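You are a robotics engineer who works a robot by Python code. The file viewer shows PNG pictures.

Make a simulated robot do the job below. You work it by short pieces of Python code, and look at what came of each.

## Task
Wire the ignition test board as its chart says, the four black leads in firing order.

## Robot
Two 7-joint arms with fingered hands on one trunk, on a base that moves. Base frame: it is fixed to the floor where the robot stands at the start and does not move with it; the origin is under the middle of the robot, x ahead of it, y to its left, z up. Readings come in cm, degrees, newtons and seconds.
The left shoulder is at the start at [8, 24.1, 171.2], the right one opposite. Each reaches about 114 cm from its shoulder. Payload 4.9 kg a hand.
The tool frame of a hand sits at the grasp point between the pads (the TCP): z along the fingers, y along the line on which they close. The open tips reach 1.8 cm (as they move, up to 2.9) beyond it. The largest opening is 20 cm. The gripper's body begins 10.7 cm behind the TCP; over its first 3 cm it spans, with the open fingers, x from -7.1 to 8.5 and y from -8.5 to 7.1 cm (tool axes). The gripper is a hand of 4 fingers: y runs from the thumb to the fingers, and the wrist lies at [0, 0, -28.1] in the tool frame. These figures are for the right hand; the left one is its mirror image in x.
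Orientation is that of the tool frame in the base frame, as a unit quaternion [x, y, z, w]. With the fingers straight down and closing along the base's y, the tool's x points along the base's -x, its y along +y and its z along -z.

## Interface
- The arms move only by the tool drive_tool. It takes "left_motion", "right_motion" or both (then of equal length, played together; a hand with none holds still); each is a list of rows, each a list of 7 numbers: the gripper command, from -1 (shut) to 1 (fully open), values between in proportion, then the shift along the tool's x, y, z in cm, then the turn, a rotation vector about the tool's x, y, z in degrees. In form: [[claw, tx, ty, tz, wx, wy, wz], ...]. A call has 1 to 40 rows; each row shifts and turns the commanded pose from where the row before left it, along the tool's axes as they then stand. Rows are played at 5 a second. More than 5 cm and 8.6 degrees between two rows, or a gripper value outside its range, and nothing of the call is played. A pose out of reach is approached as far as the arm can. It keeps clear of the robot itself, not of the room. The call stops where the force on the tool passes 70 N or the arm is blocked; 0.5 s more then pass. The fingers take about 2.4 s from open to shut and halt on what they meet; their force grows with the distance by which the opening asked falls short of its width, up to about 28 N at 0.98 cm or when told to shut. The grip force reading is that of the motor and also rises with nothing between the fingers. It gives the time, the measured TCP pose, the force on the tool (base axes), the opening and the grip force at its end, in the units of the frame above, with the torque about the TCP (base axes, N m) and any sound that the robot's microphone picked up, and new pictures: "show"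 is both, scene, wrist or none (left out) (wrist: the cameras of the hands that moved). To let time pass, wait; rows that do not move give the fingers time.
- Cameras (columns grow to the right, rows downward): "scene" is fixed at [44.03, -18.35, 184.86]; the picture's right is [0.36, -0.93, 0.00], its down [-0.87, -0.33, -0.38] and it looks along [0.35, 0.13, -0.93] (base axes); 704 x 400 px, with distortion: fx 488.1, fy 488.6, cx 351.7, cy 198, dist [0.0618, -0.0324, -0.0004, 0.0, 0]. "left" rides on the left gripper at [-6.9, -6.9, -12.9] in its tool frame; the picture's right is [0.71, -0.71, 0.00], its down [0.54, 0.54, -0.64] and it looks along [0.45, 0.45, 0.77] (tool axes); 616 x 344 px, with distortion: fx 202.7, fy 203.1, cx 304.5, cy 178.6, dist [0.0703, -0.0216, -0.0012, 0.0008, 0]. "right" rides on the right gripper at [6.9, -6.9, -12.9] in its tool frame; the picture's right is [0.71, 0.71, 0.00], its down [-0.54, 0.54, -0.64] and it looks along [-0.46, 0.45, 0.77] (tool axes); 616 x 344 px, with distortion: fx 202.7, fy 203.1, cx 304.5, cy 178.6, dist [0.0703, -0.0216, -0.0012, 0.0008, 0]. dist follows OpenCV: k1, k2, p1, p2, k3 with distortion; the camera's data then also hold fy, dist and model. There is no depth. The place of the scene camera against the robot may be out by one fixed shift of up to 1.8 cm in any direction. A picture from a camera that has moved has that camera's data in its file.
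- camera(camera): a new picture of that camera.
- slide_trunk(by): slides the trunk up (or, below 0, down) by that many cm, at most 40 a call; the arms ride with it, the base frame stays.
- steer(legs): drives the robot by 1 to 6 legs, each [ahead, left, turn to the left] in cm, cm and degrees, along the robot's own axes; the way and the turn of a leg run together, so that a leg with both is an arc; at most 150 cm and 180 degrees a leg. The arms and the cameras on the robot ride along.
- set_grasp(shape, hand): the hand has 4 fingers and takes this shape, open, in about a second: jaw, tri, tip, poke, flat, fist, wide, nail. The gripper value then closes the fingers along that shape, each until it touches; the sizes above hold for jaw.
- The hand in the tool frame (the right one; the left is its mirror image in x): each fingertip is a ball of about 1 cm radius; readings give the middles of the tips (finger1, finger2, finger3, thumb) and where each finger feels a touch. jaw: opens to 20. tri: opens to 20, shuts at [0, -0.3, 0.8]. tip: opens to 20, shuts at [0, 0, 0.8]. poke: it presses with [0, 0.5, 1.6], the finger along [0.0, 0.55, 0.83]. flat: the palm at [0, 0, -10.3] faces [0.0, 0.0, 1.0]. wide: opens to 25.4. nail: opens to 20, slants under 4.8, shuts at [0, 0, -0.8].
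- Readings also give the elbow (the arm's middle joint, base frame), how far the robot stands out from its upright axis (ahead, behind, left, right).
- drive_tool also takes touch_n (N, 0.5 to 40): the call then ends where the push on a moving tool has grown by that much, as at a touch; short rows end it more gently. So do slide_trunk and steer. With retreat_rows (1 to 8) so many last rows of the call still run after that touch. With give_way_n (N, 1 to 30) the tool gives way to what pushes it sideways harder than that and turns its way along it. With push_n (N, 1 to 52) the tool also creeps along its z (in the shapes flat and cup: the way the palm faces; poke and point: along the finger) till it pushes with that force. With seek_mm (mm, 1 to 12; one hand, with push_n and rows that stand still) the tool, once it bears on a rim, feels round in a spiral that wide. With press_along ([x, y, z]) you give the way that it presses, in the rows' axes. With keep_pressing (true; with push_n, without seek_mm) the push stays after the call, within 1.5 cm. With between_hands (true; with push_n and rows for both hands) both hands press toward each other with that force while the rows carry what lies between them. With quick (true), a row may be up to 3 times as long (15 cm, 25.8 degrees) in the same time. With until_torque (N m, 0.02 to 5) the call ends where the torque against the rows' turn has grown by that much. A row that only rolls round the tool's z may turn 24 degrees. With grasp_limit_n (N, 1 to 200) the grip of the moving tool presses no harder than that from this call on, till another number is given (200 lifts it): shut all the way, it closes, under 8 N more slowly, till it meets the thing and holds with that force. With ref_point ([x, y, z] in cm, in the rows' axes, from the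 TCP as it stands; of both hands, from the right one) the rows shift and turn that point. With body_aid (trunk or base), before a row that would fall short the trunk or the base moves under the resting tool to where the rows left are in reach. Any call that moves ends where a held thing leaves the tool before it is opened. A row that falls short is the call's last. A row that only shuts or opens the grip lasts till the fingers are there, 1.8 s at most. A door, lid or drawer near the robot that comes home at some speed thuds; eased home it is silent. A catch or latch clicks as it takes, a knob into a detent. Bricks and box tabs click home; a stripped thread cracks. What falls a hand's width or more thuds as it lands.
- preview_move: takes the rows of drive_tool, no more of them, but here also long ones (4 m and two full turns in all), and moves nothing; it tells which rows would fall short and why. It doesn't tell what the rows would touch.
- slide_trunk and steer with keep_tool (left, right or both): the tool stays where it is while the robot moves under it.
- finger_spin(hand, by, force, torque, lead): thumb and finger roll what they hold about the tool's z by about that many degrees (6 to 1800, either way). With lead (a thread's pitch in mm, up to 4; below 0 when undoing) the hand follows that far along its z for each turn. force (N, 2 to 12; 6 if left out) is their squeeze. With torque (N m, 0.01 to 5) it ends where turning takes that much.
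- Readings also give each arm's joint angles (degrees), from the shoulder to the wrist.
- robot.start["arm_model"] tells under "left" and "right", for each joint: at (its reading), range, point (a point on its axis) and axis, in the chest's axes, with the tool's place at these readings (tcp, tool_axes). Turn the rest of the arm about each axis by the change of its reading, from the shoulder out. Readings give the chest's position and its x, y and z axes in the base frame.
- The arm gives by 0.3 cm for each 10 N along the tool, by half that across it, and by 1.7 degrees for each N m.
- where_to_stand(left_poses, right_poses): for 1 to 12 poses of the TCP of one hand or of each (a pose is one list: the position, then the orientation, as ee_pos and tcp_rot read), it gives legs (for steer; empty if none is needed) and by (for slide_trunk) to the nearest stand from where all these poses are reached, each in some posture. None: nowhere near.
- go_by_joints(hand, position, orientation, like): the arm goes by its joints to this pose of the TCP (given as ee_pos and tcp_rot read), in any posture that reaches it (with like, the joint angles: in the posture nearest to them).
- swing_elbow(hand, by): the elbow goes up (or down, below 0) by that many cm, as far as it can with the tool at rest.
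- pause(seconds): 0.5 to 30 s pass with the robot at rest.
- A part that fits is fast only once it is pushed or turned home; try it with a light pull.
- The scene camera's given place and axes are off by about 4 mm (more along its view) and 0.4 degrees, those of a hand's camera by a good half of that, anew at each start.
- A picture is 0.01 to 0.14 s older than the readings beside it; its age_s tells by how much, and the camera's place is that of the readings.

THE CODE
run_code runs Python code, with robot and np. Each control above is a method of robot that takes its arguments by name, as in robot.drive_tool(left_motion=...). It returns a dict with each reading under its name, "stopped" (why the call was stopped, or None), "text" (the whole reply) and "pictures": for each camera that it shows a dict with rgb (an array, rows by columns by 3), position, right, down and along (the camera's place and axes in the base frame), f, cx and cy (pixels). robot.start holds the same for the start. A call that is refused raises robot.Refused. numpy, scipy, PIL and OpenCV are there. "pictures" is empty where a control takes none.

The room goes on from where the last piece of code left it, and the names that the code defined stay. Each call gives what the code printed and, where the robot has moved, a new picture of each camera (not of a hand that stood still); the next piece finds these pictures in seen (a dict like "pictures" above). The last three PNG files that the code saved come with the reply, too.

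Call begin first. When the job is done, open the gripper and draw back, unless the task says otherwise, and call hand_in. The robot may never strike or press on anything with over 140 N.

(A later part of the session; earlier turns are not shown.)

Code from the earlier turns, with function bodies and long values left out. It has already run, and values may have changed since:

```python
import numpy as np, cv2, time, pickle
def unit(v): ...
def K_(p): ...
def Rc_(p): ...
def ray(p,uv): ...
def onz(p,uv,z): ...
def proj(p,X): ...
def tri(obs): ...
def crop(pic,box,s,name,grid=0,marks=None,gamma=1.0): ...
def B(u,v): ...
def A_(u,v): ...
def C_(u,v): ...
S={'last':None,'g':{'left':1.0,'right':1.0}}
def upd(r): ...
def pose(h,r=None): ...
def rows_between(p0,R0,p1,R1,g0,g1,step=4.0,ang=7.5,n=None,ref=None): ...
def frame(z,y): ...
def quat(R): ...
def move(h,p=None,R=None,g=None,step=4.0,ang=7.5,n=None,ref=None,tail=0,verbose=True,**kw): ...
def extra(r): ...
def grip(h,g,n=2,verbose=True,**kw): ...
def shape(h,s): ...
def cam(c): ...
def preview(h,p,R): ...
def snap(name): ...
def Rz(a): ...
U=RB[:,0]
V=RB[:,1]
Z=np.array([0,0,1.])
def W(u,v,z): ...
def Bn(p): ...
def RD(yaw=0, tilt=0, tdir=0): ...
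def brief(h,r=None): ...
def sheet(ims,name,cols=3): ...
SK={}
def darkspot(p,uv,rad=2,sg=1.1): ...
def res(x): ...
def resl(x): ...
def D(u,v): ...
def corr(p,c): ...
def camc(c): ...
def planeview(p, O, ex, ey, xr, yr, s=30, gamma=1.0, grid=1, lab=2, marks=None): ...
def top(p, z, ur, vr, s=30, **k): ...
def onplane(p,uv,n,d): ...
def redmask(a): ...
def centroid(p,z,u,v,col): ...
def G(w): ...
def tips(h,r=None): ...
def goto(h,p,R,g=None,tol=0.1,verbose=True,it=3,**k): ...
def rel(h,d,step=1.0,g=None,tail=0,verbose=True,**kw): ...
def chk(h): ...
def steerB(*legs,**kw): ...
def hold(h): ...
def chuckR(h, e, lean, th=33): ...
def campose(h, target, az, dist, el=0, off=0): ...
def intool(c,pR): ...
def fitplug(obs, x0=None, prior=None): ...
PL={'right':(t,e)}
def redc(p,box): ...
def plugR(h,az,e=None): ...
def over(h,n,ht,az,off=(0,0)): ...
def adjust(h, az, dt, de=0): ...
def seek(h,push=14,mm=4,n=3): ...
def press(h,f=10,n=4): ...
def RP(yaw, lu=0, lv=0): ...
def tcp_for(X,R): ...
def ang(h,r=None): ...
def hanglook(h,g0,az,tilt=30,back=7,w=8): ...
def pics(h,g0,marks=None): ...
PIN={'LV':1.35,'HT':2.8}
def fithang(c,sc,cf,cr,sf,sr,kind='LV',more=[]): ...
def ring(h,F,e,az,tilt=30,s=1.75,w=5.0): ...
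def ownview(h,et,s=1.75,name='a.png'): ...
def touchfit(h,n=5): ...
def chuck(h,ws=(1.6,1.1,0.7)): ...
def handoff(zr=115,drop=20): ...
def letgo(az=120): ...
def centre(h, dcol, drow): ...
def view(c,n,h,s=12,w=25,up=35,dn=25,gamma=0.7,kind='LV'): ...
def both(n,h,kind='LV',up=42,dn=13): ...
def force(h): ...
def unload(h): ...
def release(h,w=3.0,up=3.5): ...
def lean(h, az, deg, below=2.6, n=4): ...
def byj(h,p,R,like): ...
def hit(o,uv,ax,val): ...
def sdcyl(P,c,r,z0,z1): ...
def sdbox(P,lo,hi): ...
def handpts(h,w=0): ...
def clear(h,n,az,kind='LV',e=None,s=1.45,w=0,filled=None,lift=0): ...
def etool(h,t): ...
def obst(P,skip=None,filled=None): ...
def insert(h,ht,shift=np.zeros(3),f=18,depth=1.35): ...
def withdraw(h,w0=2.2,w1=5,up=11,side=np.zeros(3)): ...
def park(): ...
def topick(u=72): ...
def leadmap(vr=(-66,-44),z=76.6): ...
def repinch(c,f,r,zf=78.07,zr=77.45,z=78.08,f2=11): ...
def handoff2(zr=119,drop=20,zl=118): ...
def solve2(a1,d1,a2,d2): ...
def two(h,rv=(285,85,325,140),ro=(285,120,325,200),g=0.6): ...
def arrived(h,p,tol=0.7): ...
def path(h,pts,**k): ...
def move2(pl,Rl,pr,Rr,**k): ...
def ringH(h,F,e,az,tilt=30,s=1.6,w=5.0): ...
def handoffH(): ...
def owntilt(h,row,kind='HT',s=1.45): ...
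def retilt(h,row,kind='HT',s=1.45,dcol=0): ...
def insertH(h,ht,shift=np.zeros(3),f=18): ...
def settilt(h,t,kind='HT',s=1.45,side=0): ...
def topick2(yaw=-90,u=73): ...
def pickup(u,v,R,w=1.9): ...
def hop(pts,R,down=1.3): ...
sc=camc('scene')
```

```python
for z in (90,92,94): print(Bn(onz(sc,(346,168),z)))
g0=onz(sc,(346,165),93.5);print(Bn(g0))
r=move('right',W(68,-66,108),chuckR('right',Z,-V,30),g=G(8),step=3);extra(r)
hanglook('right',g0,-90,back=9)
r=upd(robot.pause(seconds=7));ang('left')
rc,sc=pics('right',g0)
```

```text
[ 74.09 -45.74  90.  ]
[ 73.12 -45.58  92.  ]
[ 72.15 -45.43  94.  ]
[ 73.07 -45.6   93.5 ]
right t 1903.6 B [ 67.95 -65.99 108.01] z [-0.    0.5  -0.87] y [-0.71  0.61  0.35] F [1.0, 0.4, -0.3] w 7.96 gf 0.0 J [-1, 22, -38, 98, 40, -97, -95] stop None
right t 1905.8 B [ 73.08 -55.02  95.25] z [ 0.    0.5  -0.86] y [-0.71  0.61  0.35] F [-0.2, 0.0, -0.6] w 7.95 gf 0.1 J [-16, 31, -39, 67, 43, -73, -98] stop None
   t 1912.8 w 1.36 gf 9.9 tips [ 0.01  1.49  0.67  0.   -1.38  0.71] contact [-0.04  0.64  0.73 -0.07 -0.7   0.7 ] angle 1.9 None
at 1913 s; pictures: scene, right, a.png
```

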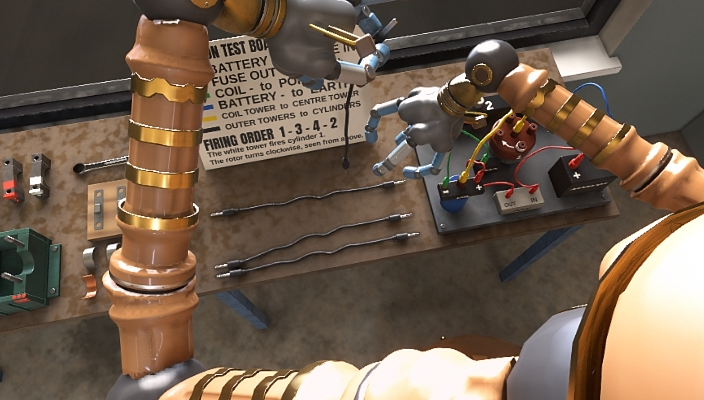

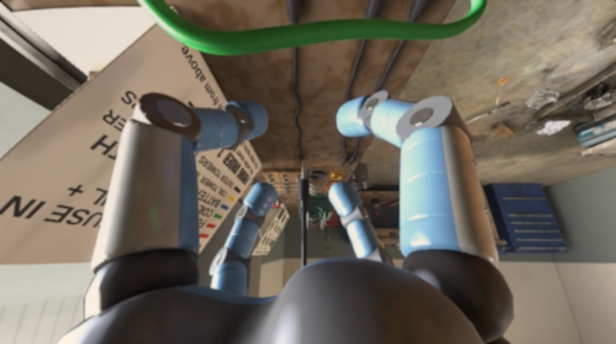

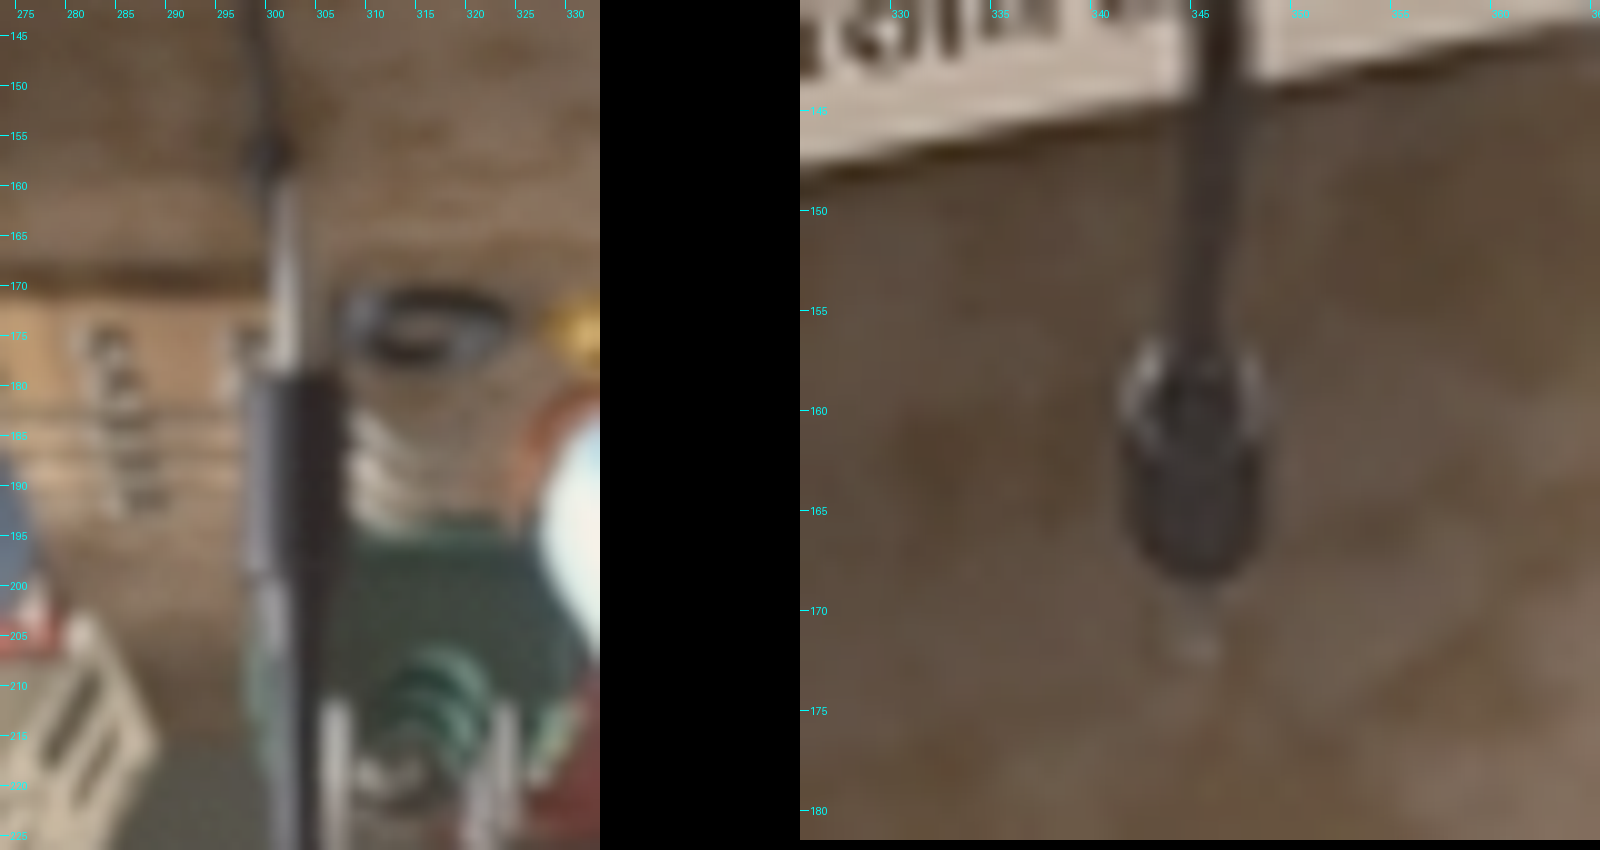

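```python
F,e=fithang(rc,sc,(302.9,179.3),(302.9,199.3),(345.3,165.4),(345.2,159.4),kind='HT')
im=ringH('right',F,e,-90,s=1.55)
```

```text
front [ 73.18 -45.44  93.06] e [-0.   -0.02  1.  ] [-0.3  -0.58 -0.26  0.81 -0.25  0.58  0.41  0.39]
rel [-0.34  0.34 -0.88] 28.6
right t 1917.8 B [ 73.23 -46.    95.2 ] z [ 0.    0.5  -0.87] y [-0.7   0.61  0.35] F [0.0, -1.2, -0.3] w 4.97 gf 0.0 J [-27, 38, -38, 54, 45, -66, -94] stop None
want front/rear rows [143.28 172.  ] px/cm 10.7
at 1920 s; pictures: scene, right, a.png
```

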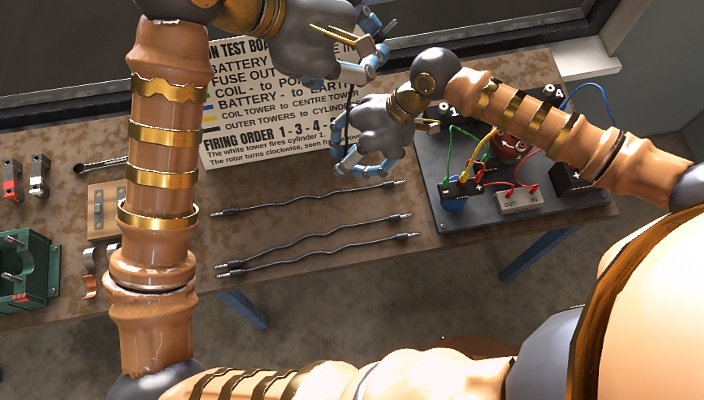

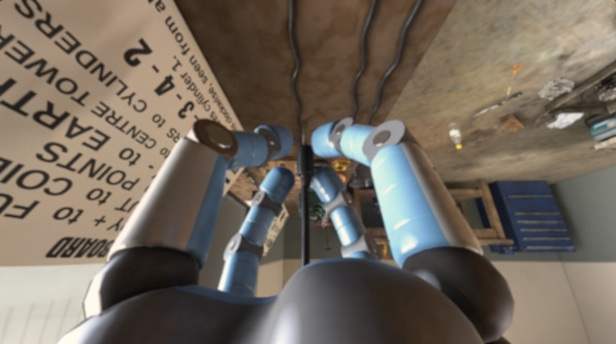

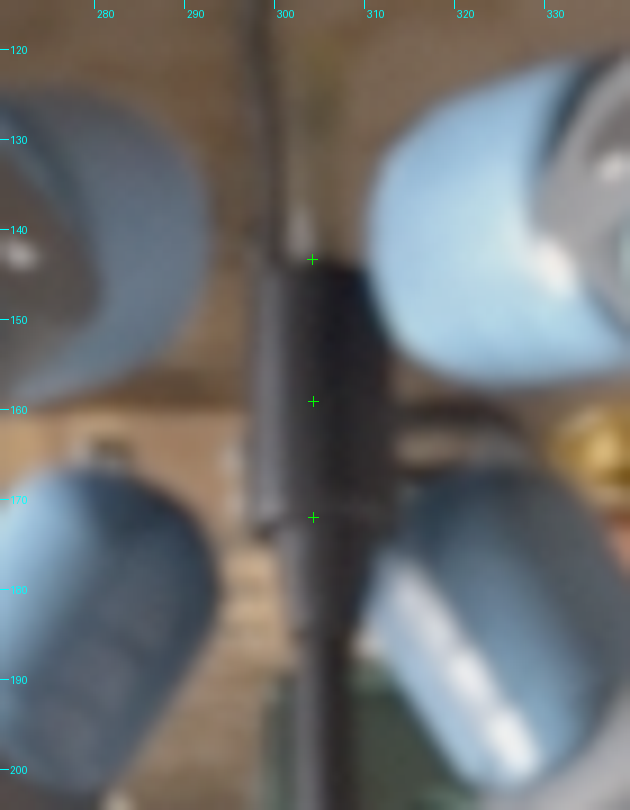

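```python
centre('right',3.3,0)
c_,e_=chuck('right',ws=(2.0,1.5,0.9))
im=ownview('right',e_,1.45)
```

```text
right touching [ True  True  True  True] gf 27.9 tips [ 1.5  -0.02  0.48 -0.05  1.35  0.51 -1.37  0.02  0.32  0.03 -1.41  0.53] 
   centre [ 0.04 -0.01  0.5 ] e [-0.11  0.14 -0.98] tilt 10.2
want front/rear rows [151.54 174.5 ] px/cm 8.7
at 1927 s; pictures: scene, right, a.png
```

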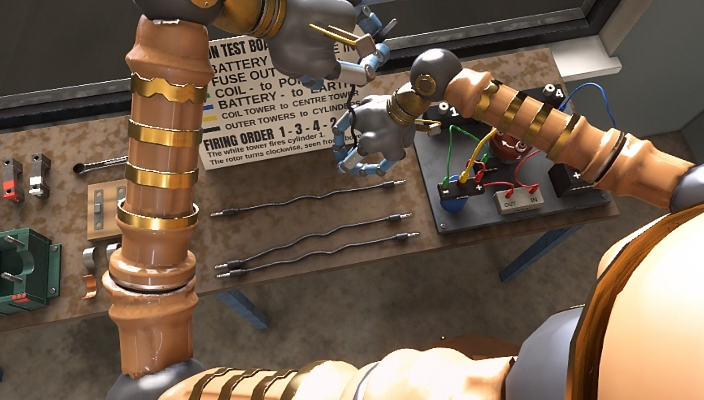

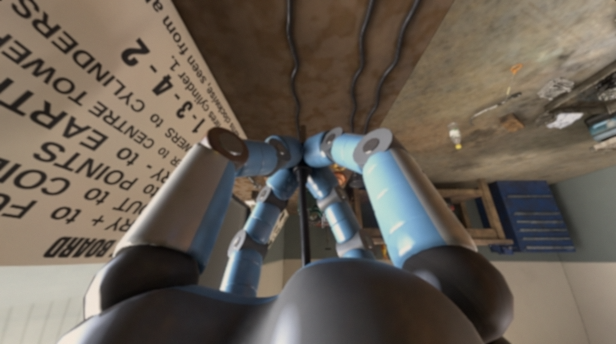

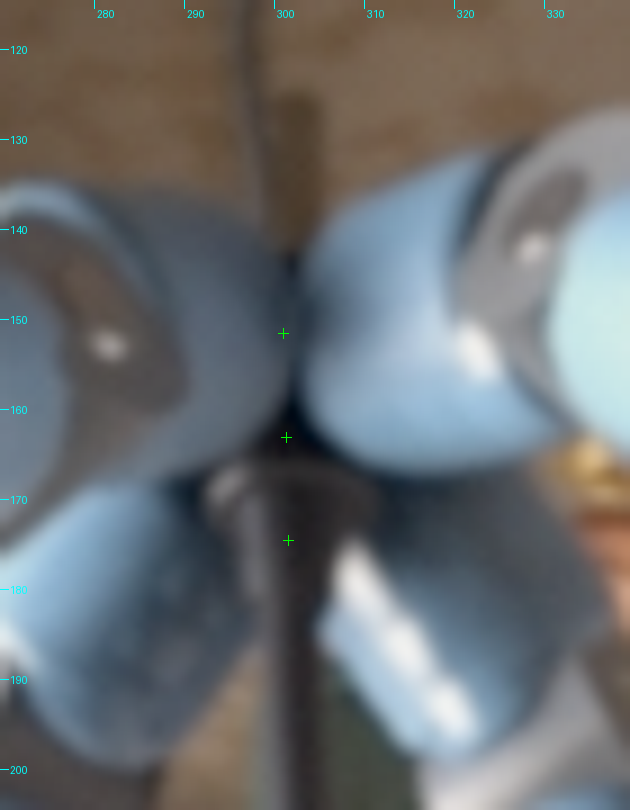

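```python
PL['right']=(c_-(PIN['HT']+1.45)*e_,e_)
handoff2(zr=125,drop=24,zl=124)
```

```text
t 1929.4 w 1.34 gf 10.3 tips [-0.08  1.49  0.68  0.   -1.38  0.71] contact [ 0.06  0.8   0.77 -0.01 -0.7   0.72] angle 4.2 None
left t 1935.7 B [ 68.2  -36.07 100.99] z [ 0.17 -0.42 -0.89] y [-0.72 -0.67  0.18] F [0.0, 0.1, 0.6] w 1.36 gf 9.9 J [107, 9, -66, 108, 38, -110, -148] stop None
right t 1935.7 B [ 70.14 -48.72 125.07] z [-0.    0.14 -0.99] y [-0.71  0.7   0.1 ] F [0.0, 0.1, 0.5] w 2.09 gf 27.7 J [-26, 57, -45, 77, 45, -110, -68] stop None
   t 1935.7 w 1.36 gf 9.9 tips [-0.08  1.49  0.68  0.   -1.38  0.71] contact [-0.05  0.74  0.64  0.06 -0.71  0.66] angle -3.6 None
    right [[1.47, -0.01, 0.42], [-0.05, 1.35, 0.51], [-1.37, 0.02, 0.32], [0.03, -1.41, 0.53]] [[0.78, 0.0, 0.58], [0.02, 0.81, 0.44], [-0.91, 0.02, 0.28], [0.1, -0.81, 0.69]]
at 1936 s; pictures: scene, right, left
```

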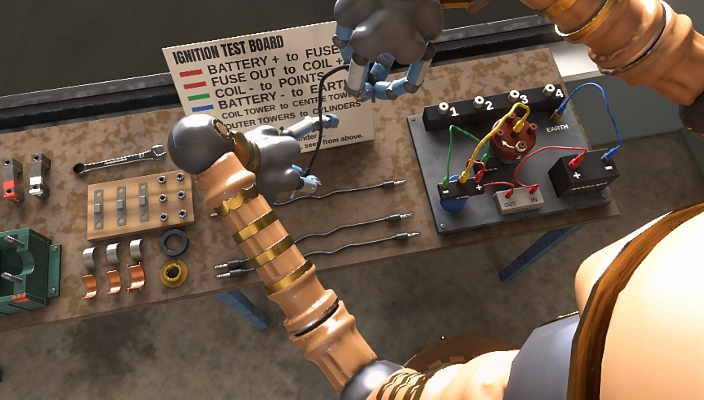

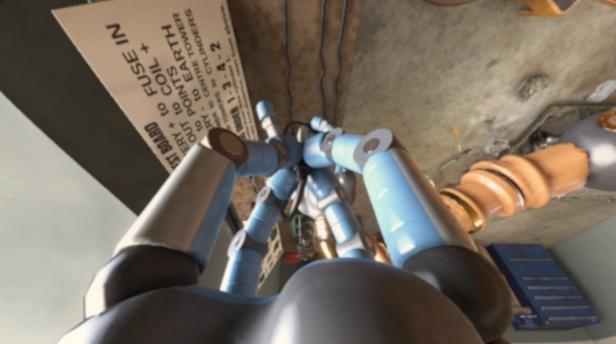

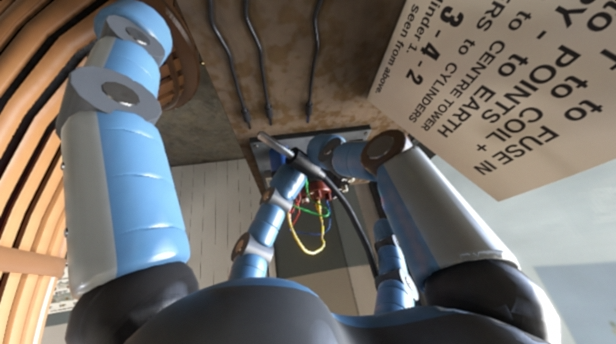

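```python
letgo()
sc=camc('scene');crop(sc,(230,20,450,250),4,'a.png',grid=10)
```

```text
left t 1948.4 B [ 65.25 -26.04 102.18] z [ 0.24 -0.41 -0.88] y [-0.3  -0.89  0.33] F [0.1, 0.6, -0.1] w 7.83 gf 0.0 J [94, 10, -39, 105, 37, -114, -133] stop None
    right [[1.47, -0.01, 0.42], [-0.05, 1.35, 0.51], [-1.37, 0.02, 0.32], [0.03, -1.41, 0.53]] [[0.77, -0.03, 0.59], [-0.02, 0.88, 0.41], [-0.76, 0.02, 0.29], [0.0, -0.82, 0.54]]
at 1948 s; pictures: scene, left, a.png
```

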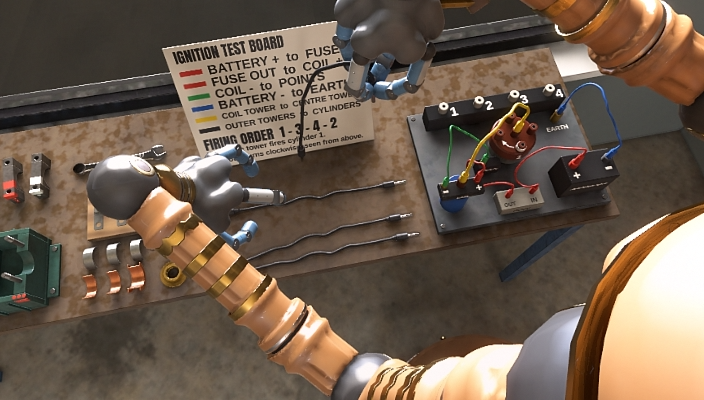

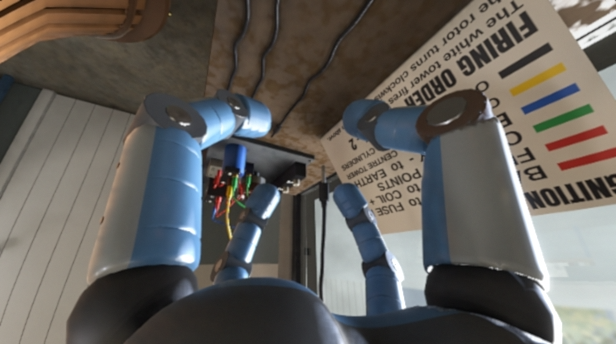

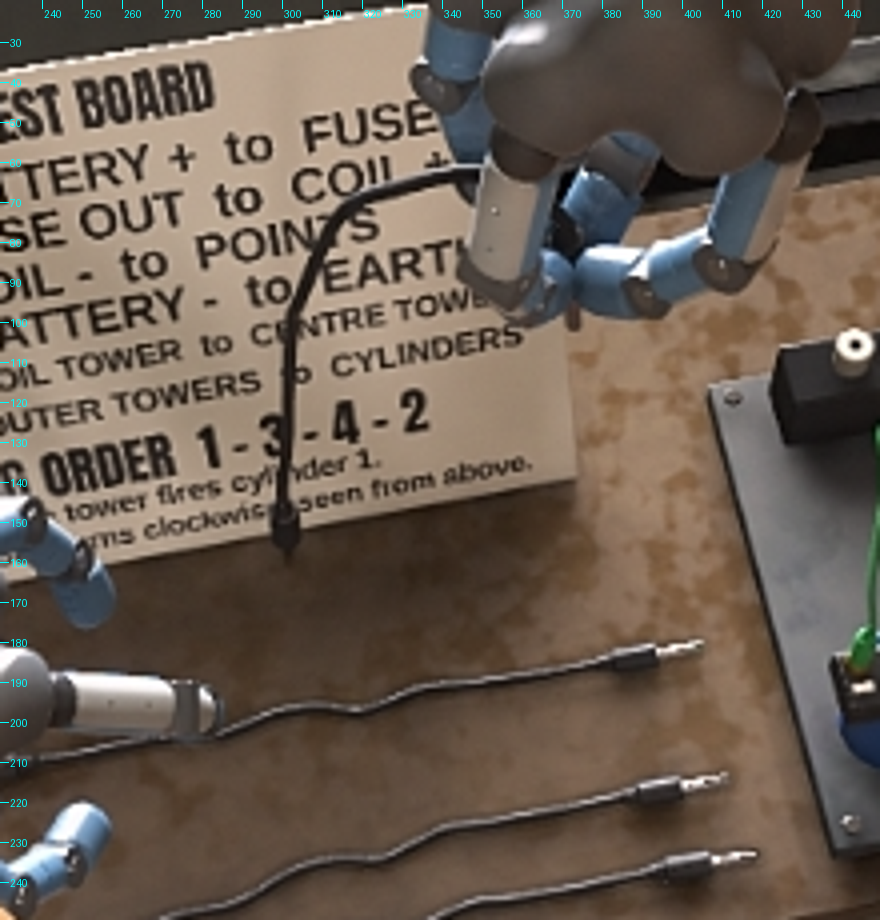

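```python
lc=camc('left');g0=tri([(lc,(323.5,192)),(sc,(301,152))])[0];print(Bn(g0))
hanglook('left',g0,120,back=8)
r=upd(robot.pause(seconds=8))
lc,sc=pics('left',g0)
```

```text
[ 74.66 -36.98  99.54]
left t 1950.3 B [ 70.57 -29.57 101.21] z [ 0.25 -0.43 -0.87] y [-0.31 -0.88  0.35] F [-0.2, -0.3, 0.1] w 7.83 gf 0.0 J [88, 11, -40, 101, 40, -109, -127] stop None
at 1958 s; pictures: scene, left, a.png
```

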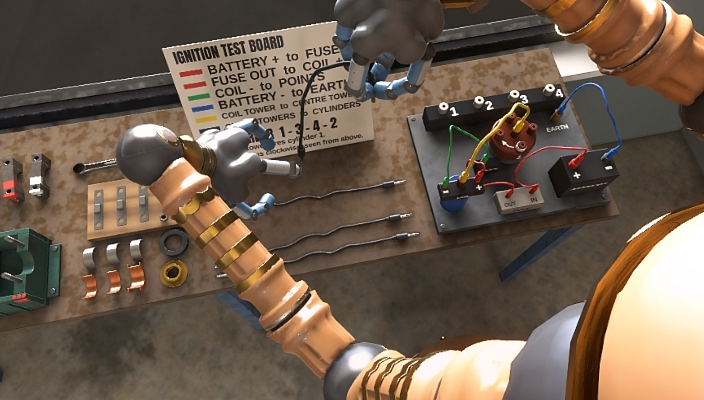

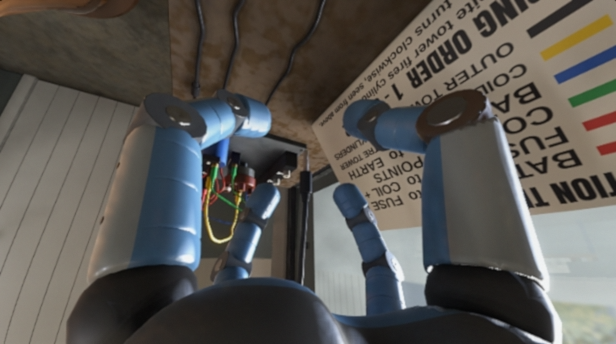

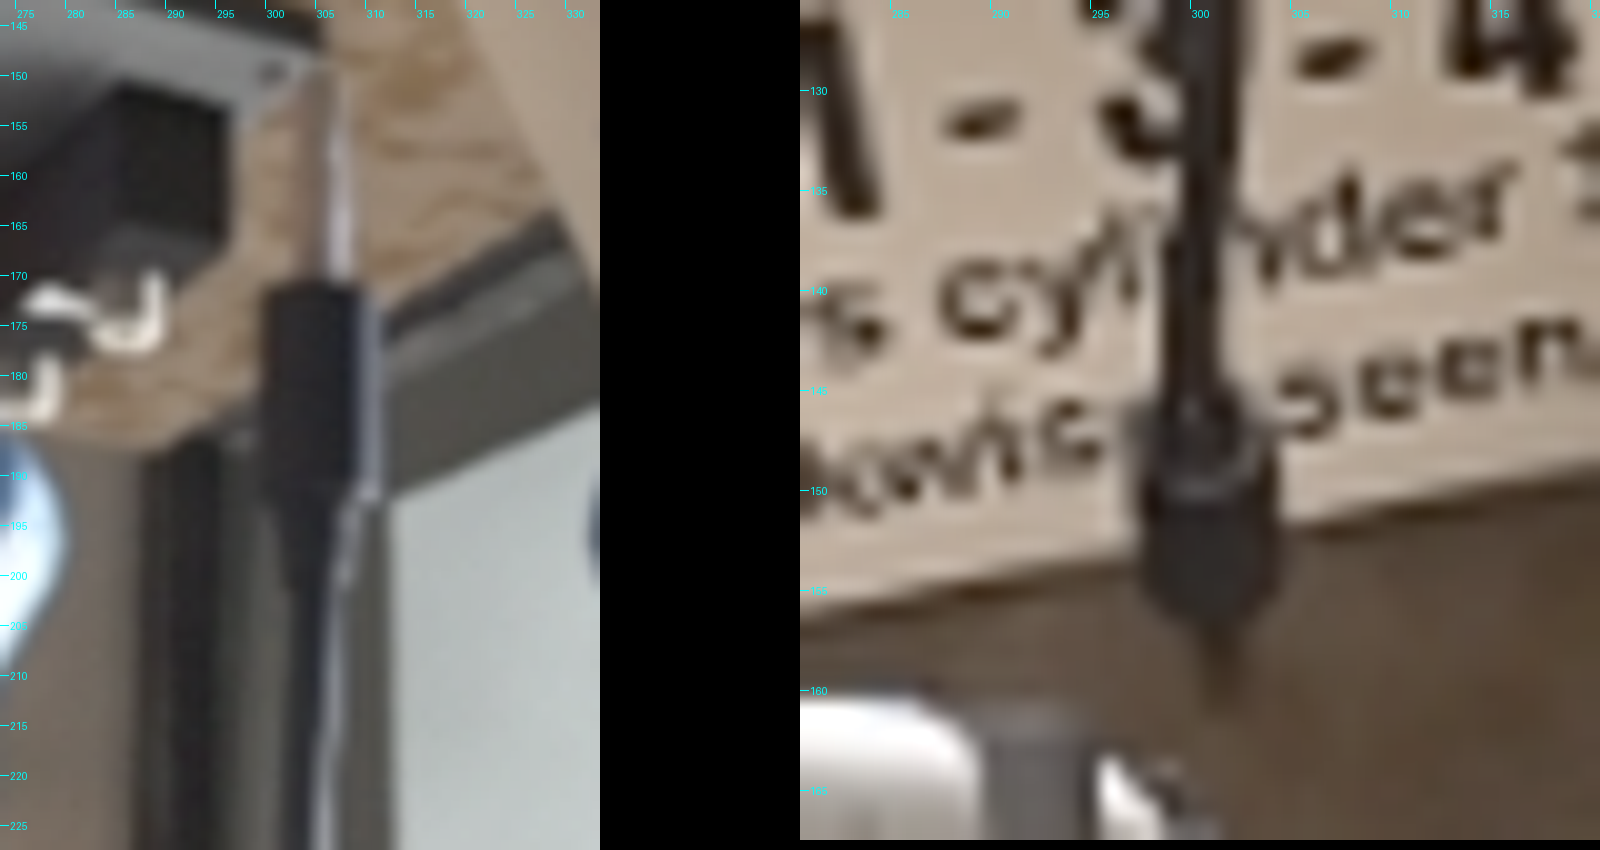

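```python
F,e=fithang(lc,sc,(305.8,171),(305.3,192.3),(301.1,153.5),(300.6,147.3),kind='HT')
im=ringH('left',F+0.5*(Rz(125)@U),e,125,tilt=28,s=1.7)
```

```text
front [ 75.   -37.01  97.88] e [-0.02 -0.04  1.  ] [ 0.49  0.09 -0.26  0.03  0.45  0.71 -0.27 -0.35]
rel [ 0.32  0.38 -0.87] 29.6
left t 1960.9 B [ 74.46 -36.38 100.34] z [ 0.27 -0.38 -0.88] y [-0.22 -0.92  0.33] F [1.1, -0.7, 0.1] w 5.05 gf 0.1 J [82, 8, -42, 104, 34, -103, -116] stop None
want front/rear rows [144.14 173.77] px/cm 11.1
at 1963 s; pictures: scene, left, a.png
```

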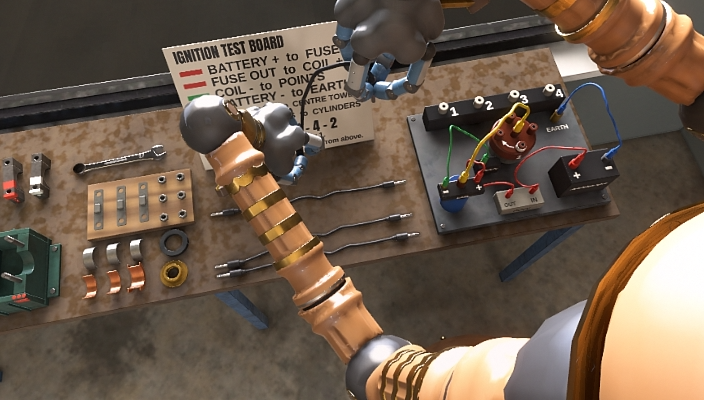

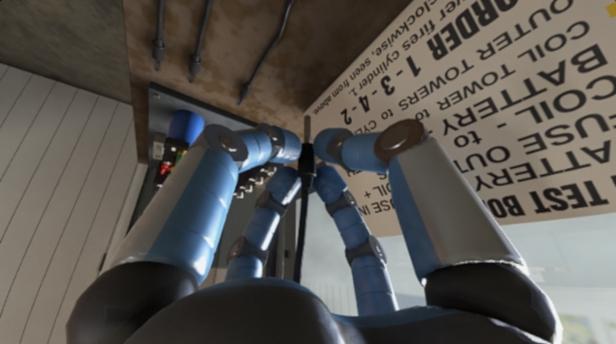

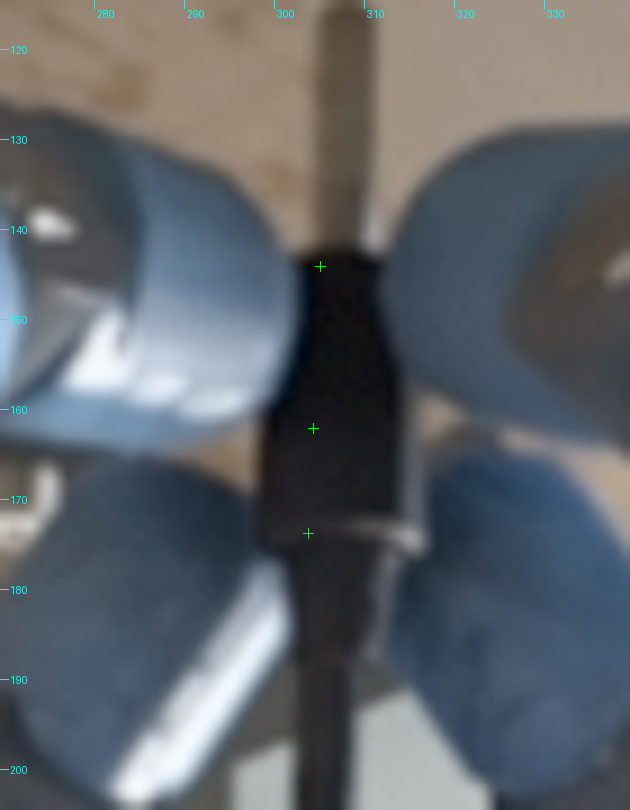

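```python
centre('left',1,-1.3)
c_,e_=chuck('left',ws=(2.0,1.5,0.9))
PL['left']=(c_-(PIN['HT']+1.45)*e_,e_)
im=ownview('left',e_,1.45)
for h,n in (('right','t1'),('left','t1'),('left','c1'),('right','c1')):
    print(h,n,[(az,clear(h,n,az,w=0.12,e=etool(h,3))[0]) for az in range(-180,180,15)])
```

```text
left touching [ True  True  True  True] gf 28.4 tips [-1.38  0.    0.46  0.02  1.35  0.5   1.45 -0.09  0.53 -0.05 -1.48  0.56] 
   centre [ 0.09 -0.07  0.55] e [ 0.24  0.21 -0.95] tilt 18.4
want front/rear rows [148.63 175.25] px/cm 10.0
right t1 [(-180, 0.88), (-165, 0.17), (-150, -0.51), (-135, -1.1), (-120, -0.69), (-105, 0.06), (-90, 0.78), (-75, 0.1), (-60, -0.66), (-45, -1.36), (-30, -0.75), (-15, -0.01), (0, 0.79), (15, -0.01), (30, -0.75), (45, -1.36), (60, -0.66), (75, 0.1), (90, 0.78), (105, 0.06), (120, -0.69), (135, -1.1), (150, -0.5), (165, 0.17)]
left t1 [(-180, 0.88), (-165, 0.17), (-150, -0.51), (-135, -1.1), (-120, -0.69), (-105, 0.06), (-90, 0.78), (-75, 0.1), (-60, -0.66), (-45, -1.36), (-30, -0.75), (-15, -0.01), (0, 0.79), (15, -0.01), (30, -0.75), (45, -1.36), (60, -0.66), (75, 0.1), (90, 0.78), (105, 0.06), (120, -0.69), (135, -1.1), (150, -0.5), (165, 0.17)]
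left c1 [(-180, 2.52), (-165, 2.52), (-150, 2.52), (-135, 2.52), (-120, 2.52), (-105, 2.52), (-90, 2.52), (-75, 2.52), (-60, 2.52), (-45, 2.52), (-30, 2.52), (-15, 2.52), (0, 2.52), (15, 2.52), (30, 2.52), (45, 2.52), (60, 2.52), (75, 2.52), (90, 2.52), (105, 2.52), (120, 2.52), (135, 2.52), (150, 2.52), (165, 2.52)]
right c1 [(-180, 2.52), (-165, 2.52), (-150, 2.52), (-135, 2.52), (-120, 2.52), (-105, 2.52), (-90, 2.52), (-75, 2.52), (-60, 2.52), (-45, 2.52), (-30, 2.52), (-15, 2.52), (0, 2.52), (15, 2.52), (30, 2.52), (45, 2.52), (60, 2.52), (75, 2.52), (90, 2.52), (105, 2.52), (120, 2.52), (135, 2.52), (150, 2.52), (165, 2.52)]
at 1970 s; pictures: scene, left, a.png
```

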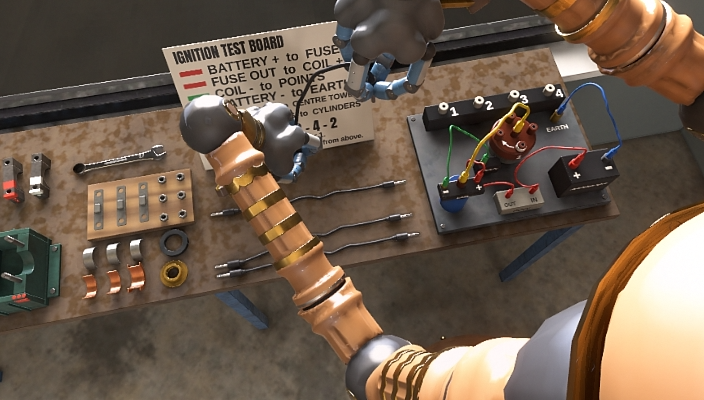

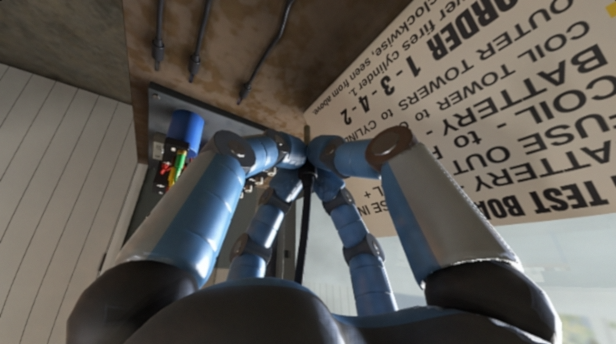

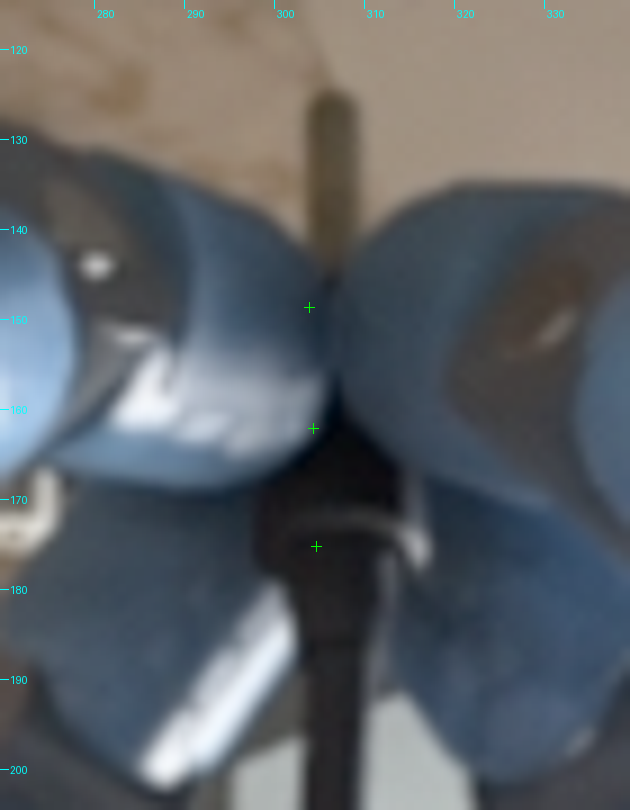

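```python
def prev(h,pts):
    p0,R0=pose(h);g=S['g'][h];rows=[]
    for p,R in pts:
        rows+=rows_between(p0,R0,np.array(p,float),R,g,g,8,15);p0,R0=np.array(p,float),R
    r=robot.preview_move(**{h+'_motion':rows[:40]});print(h,len(rows),r['text'][:700]);return r
settilt('right',3)
pR,RR=over('right','t1',1.0,-90);print(Bn(pR))
prev('right',[(W(72,-68,122),RR),(pR+18*Z,RR),(pR,RR)])
pv,Rv=campose('left',SK['t1'],155,32,20,22);print(Bn(pv))
prev('left',[(W(66,-48,108),chuckR('left',Z,Rz(130)@U,32)),(W(59,-66,109),chuckR('left',Z,Rz(145)@U,42)),(pv,Rv)])
```

```text
[ 73.12 -84.66  94.77]
right 9 every row is in reach
right fingertips at the last pose, as now bent (base frame): [[106.2, -35.3, 94.1], [105.1, -33.6, 94.1], [106.8, -32.6, 94.2], [107.8, -34.3, 94.0]]
[ 60.5  -78.8   99.71]
left 8 every row is in reach
left fingertips at the last pose, as now bent (base frame): [[92.6, -36.4, 98.6], [93.9, -36.3, 100.2], [93.6, -34.2, 100.2], [92.4, -34.4, 98.6]]
at 1970 s; pictures: scene
```

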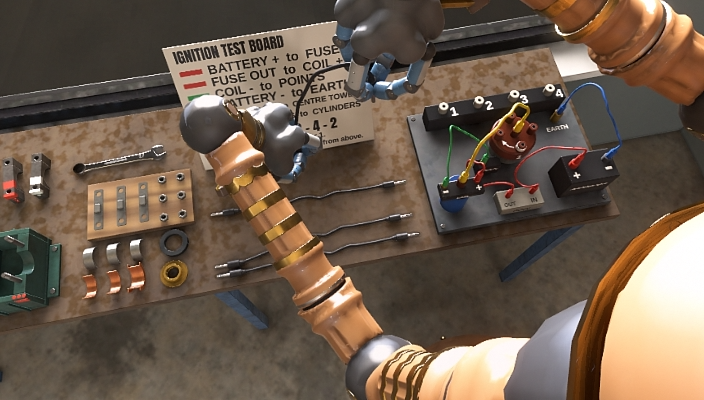

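```python
r=move2(W(66,-48,110),chuckR('left',Z,Rz(130)@U,32),W(72,-68,122),RR,step=2);chk('left');chk('right')
r=move2(W(58,-64,110),chuckR('left',Z,Rz(145)@U,42),pR+19*Z,RR,step=2);chk('left');chk('right')
sc=camc('scene');crop(sc,(330,40,650,280),4,'a.png')
```

```text
left t 1972.3 B [ 65.99 -47.87 110.04] z [ 0.34 -0.4  -0.85] y [-0.16 -0.91  0.37] F [0.3, -0.4, -1.1] w 2.09 gf 28.3 J [79, -8, -38, 132, 29, -115, -109] stop None
right t 1972.3 B [ 71.94 -68.   121.82] z [-0.    0.05 -1.  ] y [-0.71  0.71  0.04] F [0.1, -0.8, 0.4] w 2.09 gf 27.9 J [4, 67, -76, 93, 68, -100, -63] stop None
    left [[-1.38, 0.0, 0.46], [0.02, 1.35, 0.5], [1.45, -0.09, 0.53], [-0.1, -1.44, 0.43]] [[-0.71, -0.13, 0.62], [-0.01, 0.7, 0.33], [0.91, 0.01, 0.36], [0.02, -0.76, 0.73]]
    right [[1.47, -0.01, 0.42], [-0.05, 1.35, 0.51], [-1.37, 0.02, 0.32], [0.03, -1.41, 0.53]] [[0.79, 0.05, 0.54], [0.02, 0.76, 0.38], [-0.83, 0.02, 0.3], [0.01, -0.83, 0.61]]
left t 1975.7 B [ 57.92 -64.27 110.06] z [ 0.55 -0.38 -0.74] y [ 0.02 -0.88  0.47] F [-0.8, 0.0, -1.0] w 2.09 gf 28.5 J [76, -51, -33, 146, 15, -91, -122] stop None
right t 1975.7 B [ 73.08 -84.8  113.79] z [-0.    0.06 -1.  ] y [-0.71  0.7   0.04] F [0.7, -1.2, 0.2] w 2.09 gf 27.6 J [24, 61, -84, 99, 63, -96, -76] stop None
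    left [[-1.32, -0.06, 0.55], [0.02, 1.35, 0.5], [1.5, 0.01, 0.47], [-0.1, -1.44, 0.43]] [[-0.67, -0.14, 0.62], [0.11, 0.8, 0.32], [0.9, 0.01, 0.37], [-0.03, -0.75, 0.7]]
    right [[1.39, 0.11, 0.42], [-0.05, 1.35, 0.51], [-1.37, 0.02, 0.32], [0.03, -1.41, 0.53]] [[0.8, 0.0, 0.54], [-0.03, 0.75, 0.35], [-0.8, 0.01, 0.25], [0.01, -0.75, 0.55]]
at 1976 s; pictures: scene, right, left, a.png
```

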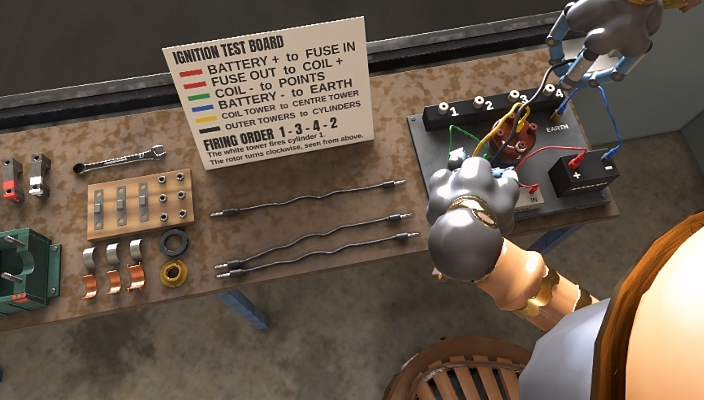

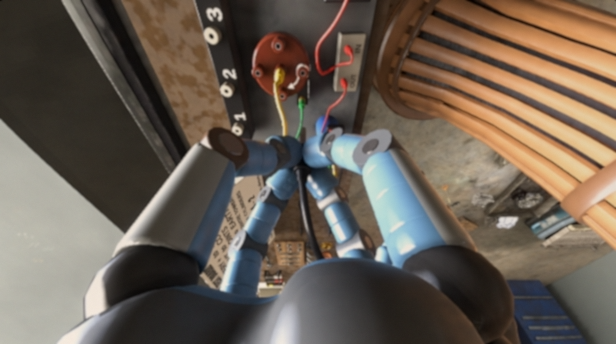

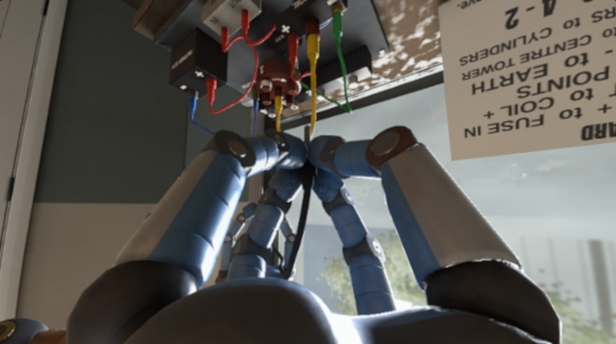

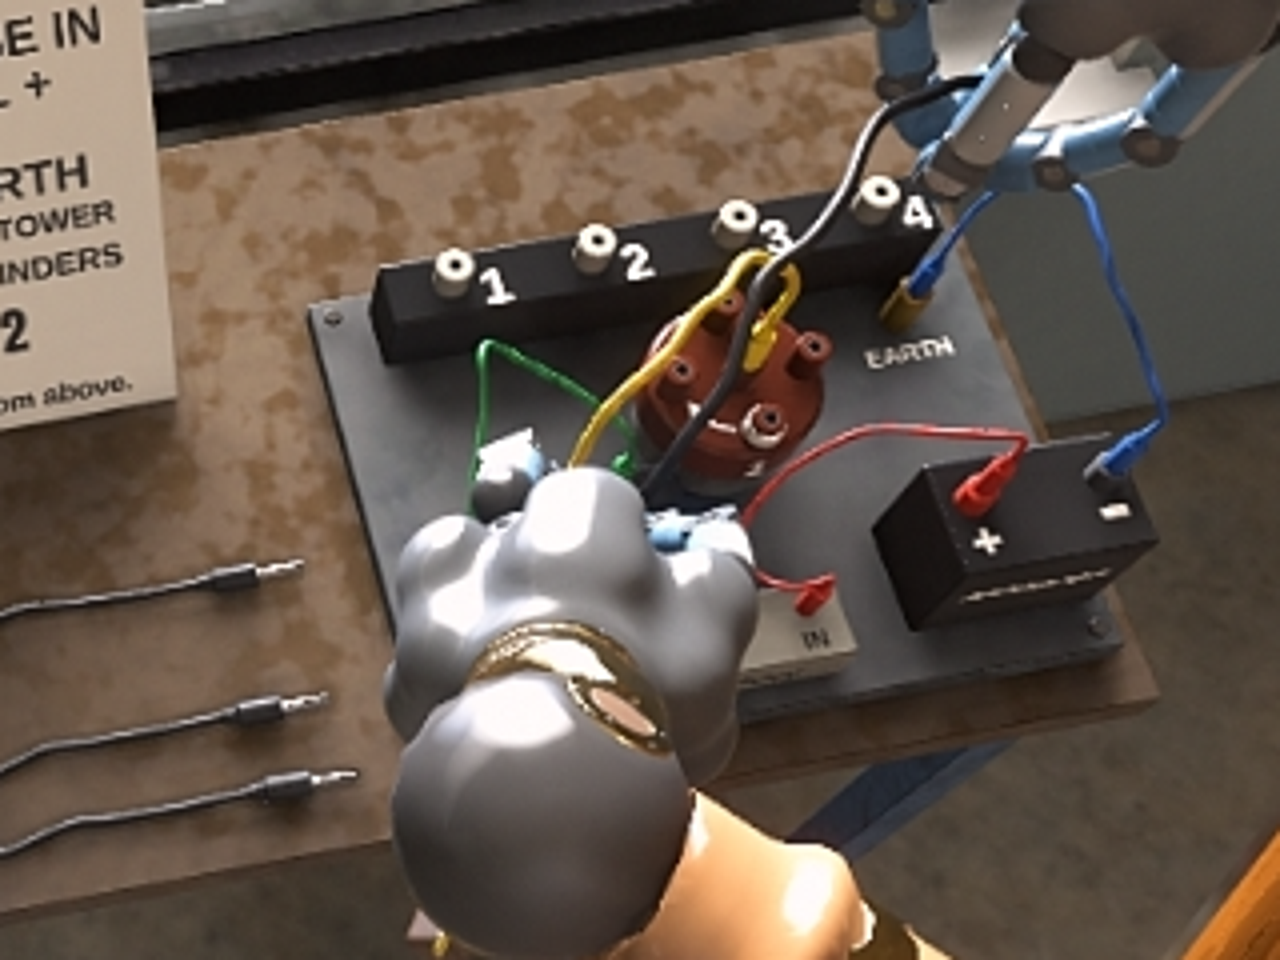

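```python
pv,Rv=campose('left',SK['t1'],152,33,22,22);print(Bn(pv))
r=move2(pv,Rv,pR+3*Z,RR,step=1.2,ang=3,touch_n=8);chk('left');chk('right')
goto('right',pR,RR,step=0.6,it=2,touch_n=5)
two('right',rv=(280,70,330,140))
```

```text
[ 60.34 -77.9  100.56]
left t 1983.6 B [ 60.32 -77.78 100.62] z [ 0.67 -0.36 -0.64] y [ 0.07 -0.84  0.55] F [-0.4, 0.1, -0.8] w 2.02 gf 28.2 J [78, -66, -33, 127, 23, -58, -137] stop None
right t 1983.6 B [ 72.88 -84.74  97.88] z [ 0.    0.05 -1.  ] y [-0.7   0.71  0.03] F [-0.7, 0.0, 1.4] w 2.09 gf 27.7 J [24, 52, -92, 87, 54, -83, -82] stop None
    left [[-1.32, -0.06, 0.55], [0.02, 1.35, 0.5], [1.56, -0.14, 0.5], [-0.1, -1.44, 0.43]] [[-0.71, -0.09, 0.6], [0.15, 0.73, 0.45], [0.95, 0.02, 0.44], [0.09, -0.86, 0.73]]
    right [[1.37, -0.02, 0.56], [0.0, 1.38, 0.41], [-1.37, 0.02, 0.32], [0.02, -1.43, 0.55]] [[0.78, -0.05, 0.62], [0.05, 0.78, 0.36], [-0.79, -0.1, 0.32], [-0.03, -0.82, 0.62]]
right t 1987.1 B [ 73.18 -84.61  94.83] z [ 0.    0.05 -1.  ] y [-0.71  0.71  0.03] F [-1.1, 0.5, 1.7] w 2.09 gf 27.9 J [23, 51, -92, 83, 53, -81, -84] stop None
right az: viewer 62 own -180
at 1987 s; pictures: scene, right, left, a.png
```

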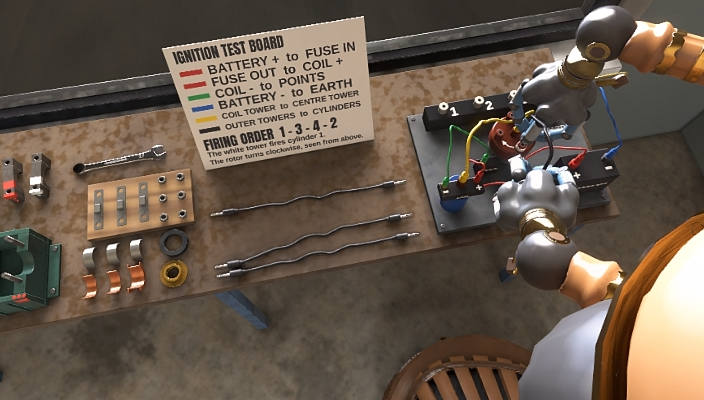

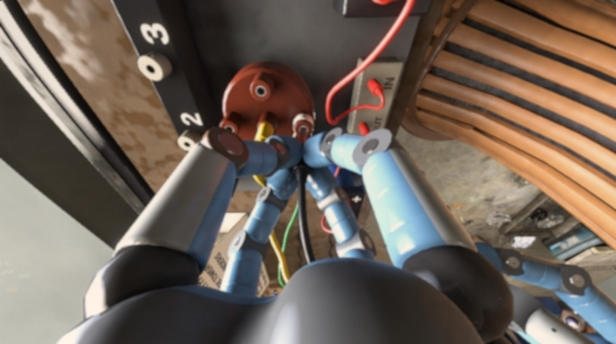

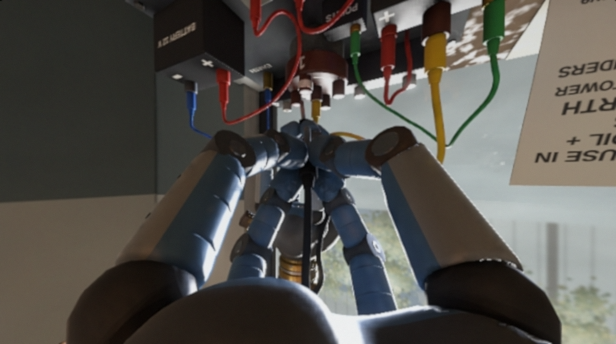

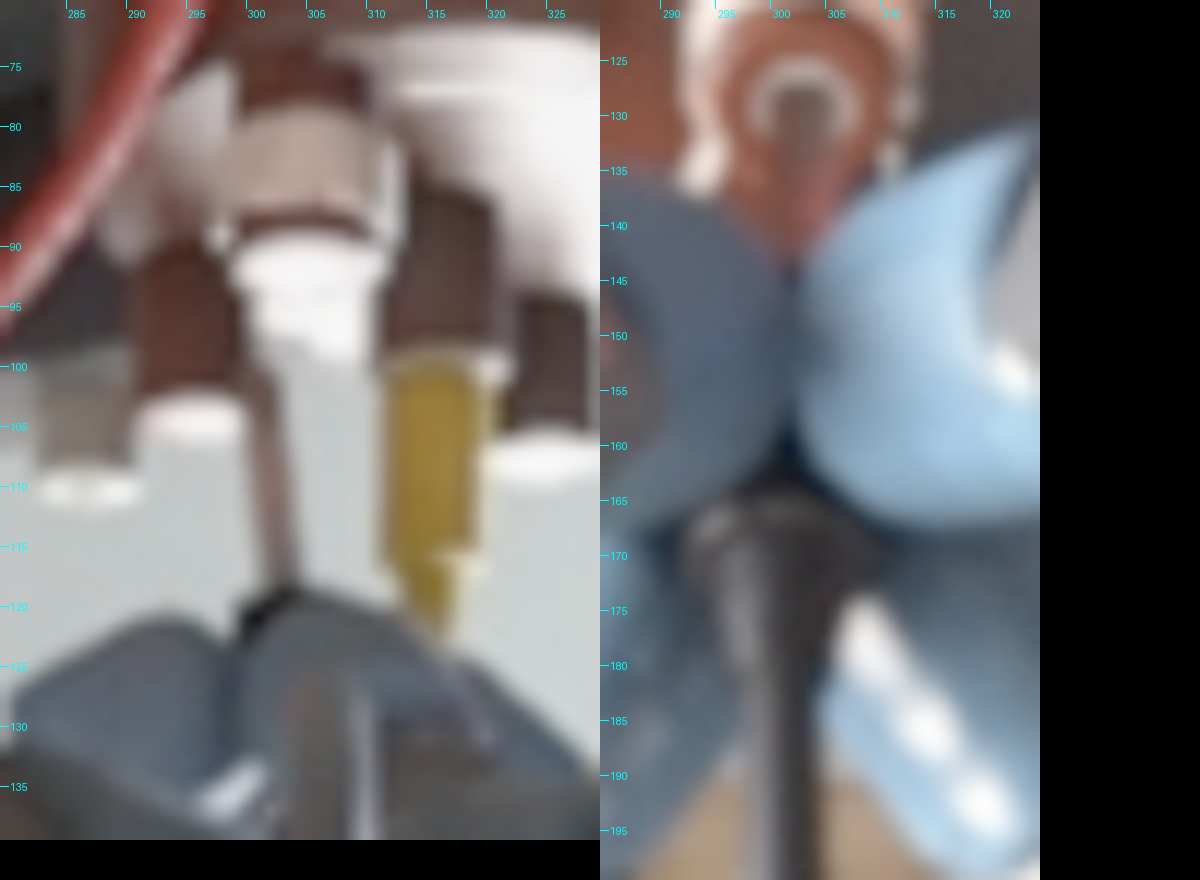

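```python
settilt('right',9.5)
pR,RR=over('right','t1',0.7,-90,off=(0,0.12))
goto('right',pR,RR,step=0.4,ang=2,it=2,touch_n=5)
two('right',rv=(285,75,325,130))
```

```text
right t 1989.2 B [ 73.13 -84.61  94.45] z [-0.    0.16 -0.99] y [-0.71  0.7   0.12] F [-0.5, 0.3, 1.1] w 2.09 gf 28.0 J [26, 49, -92, 83, 56, -77, -88] stop None
right az: viewer 62 own -180
at 1989 s; pictures: scene, right, a.png
```

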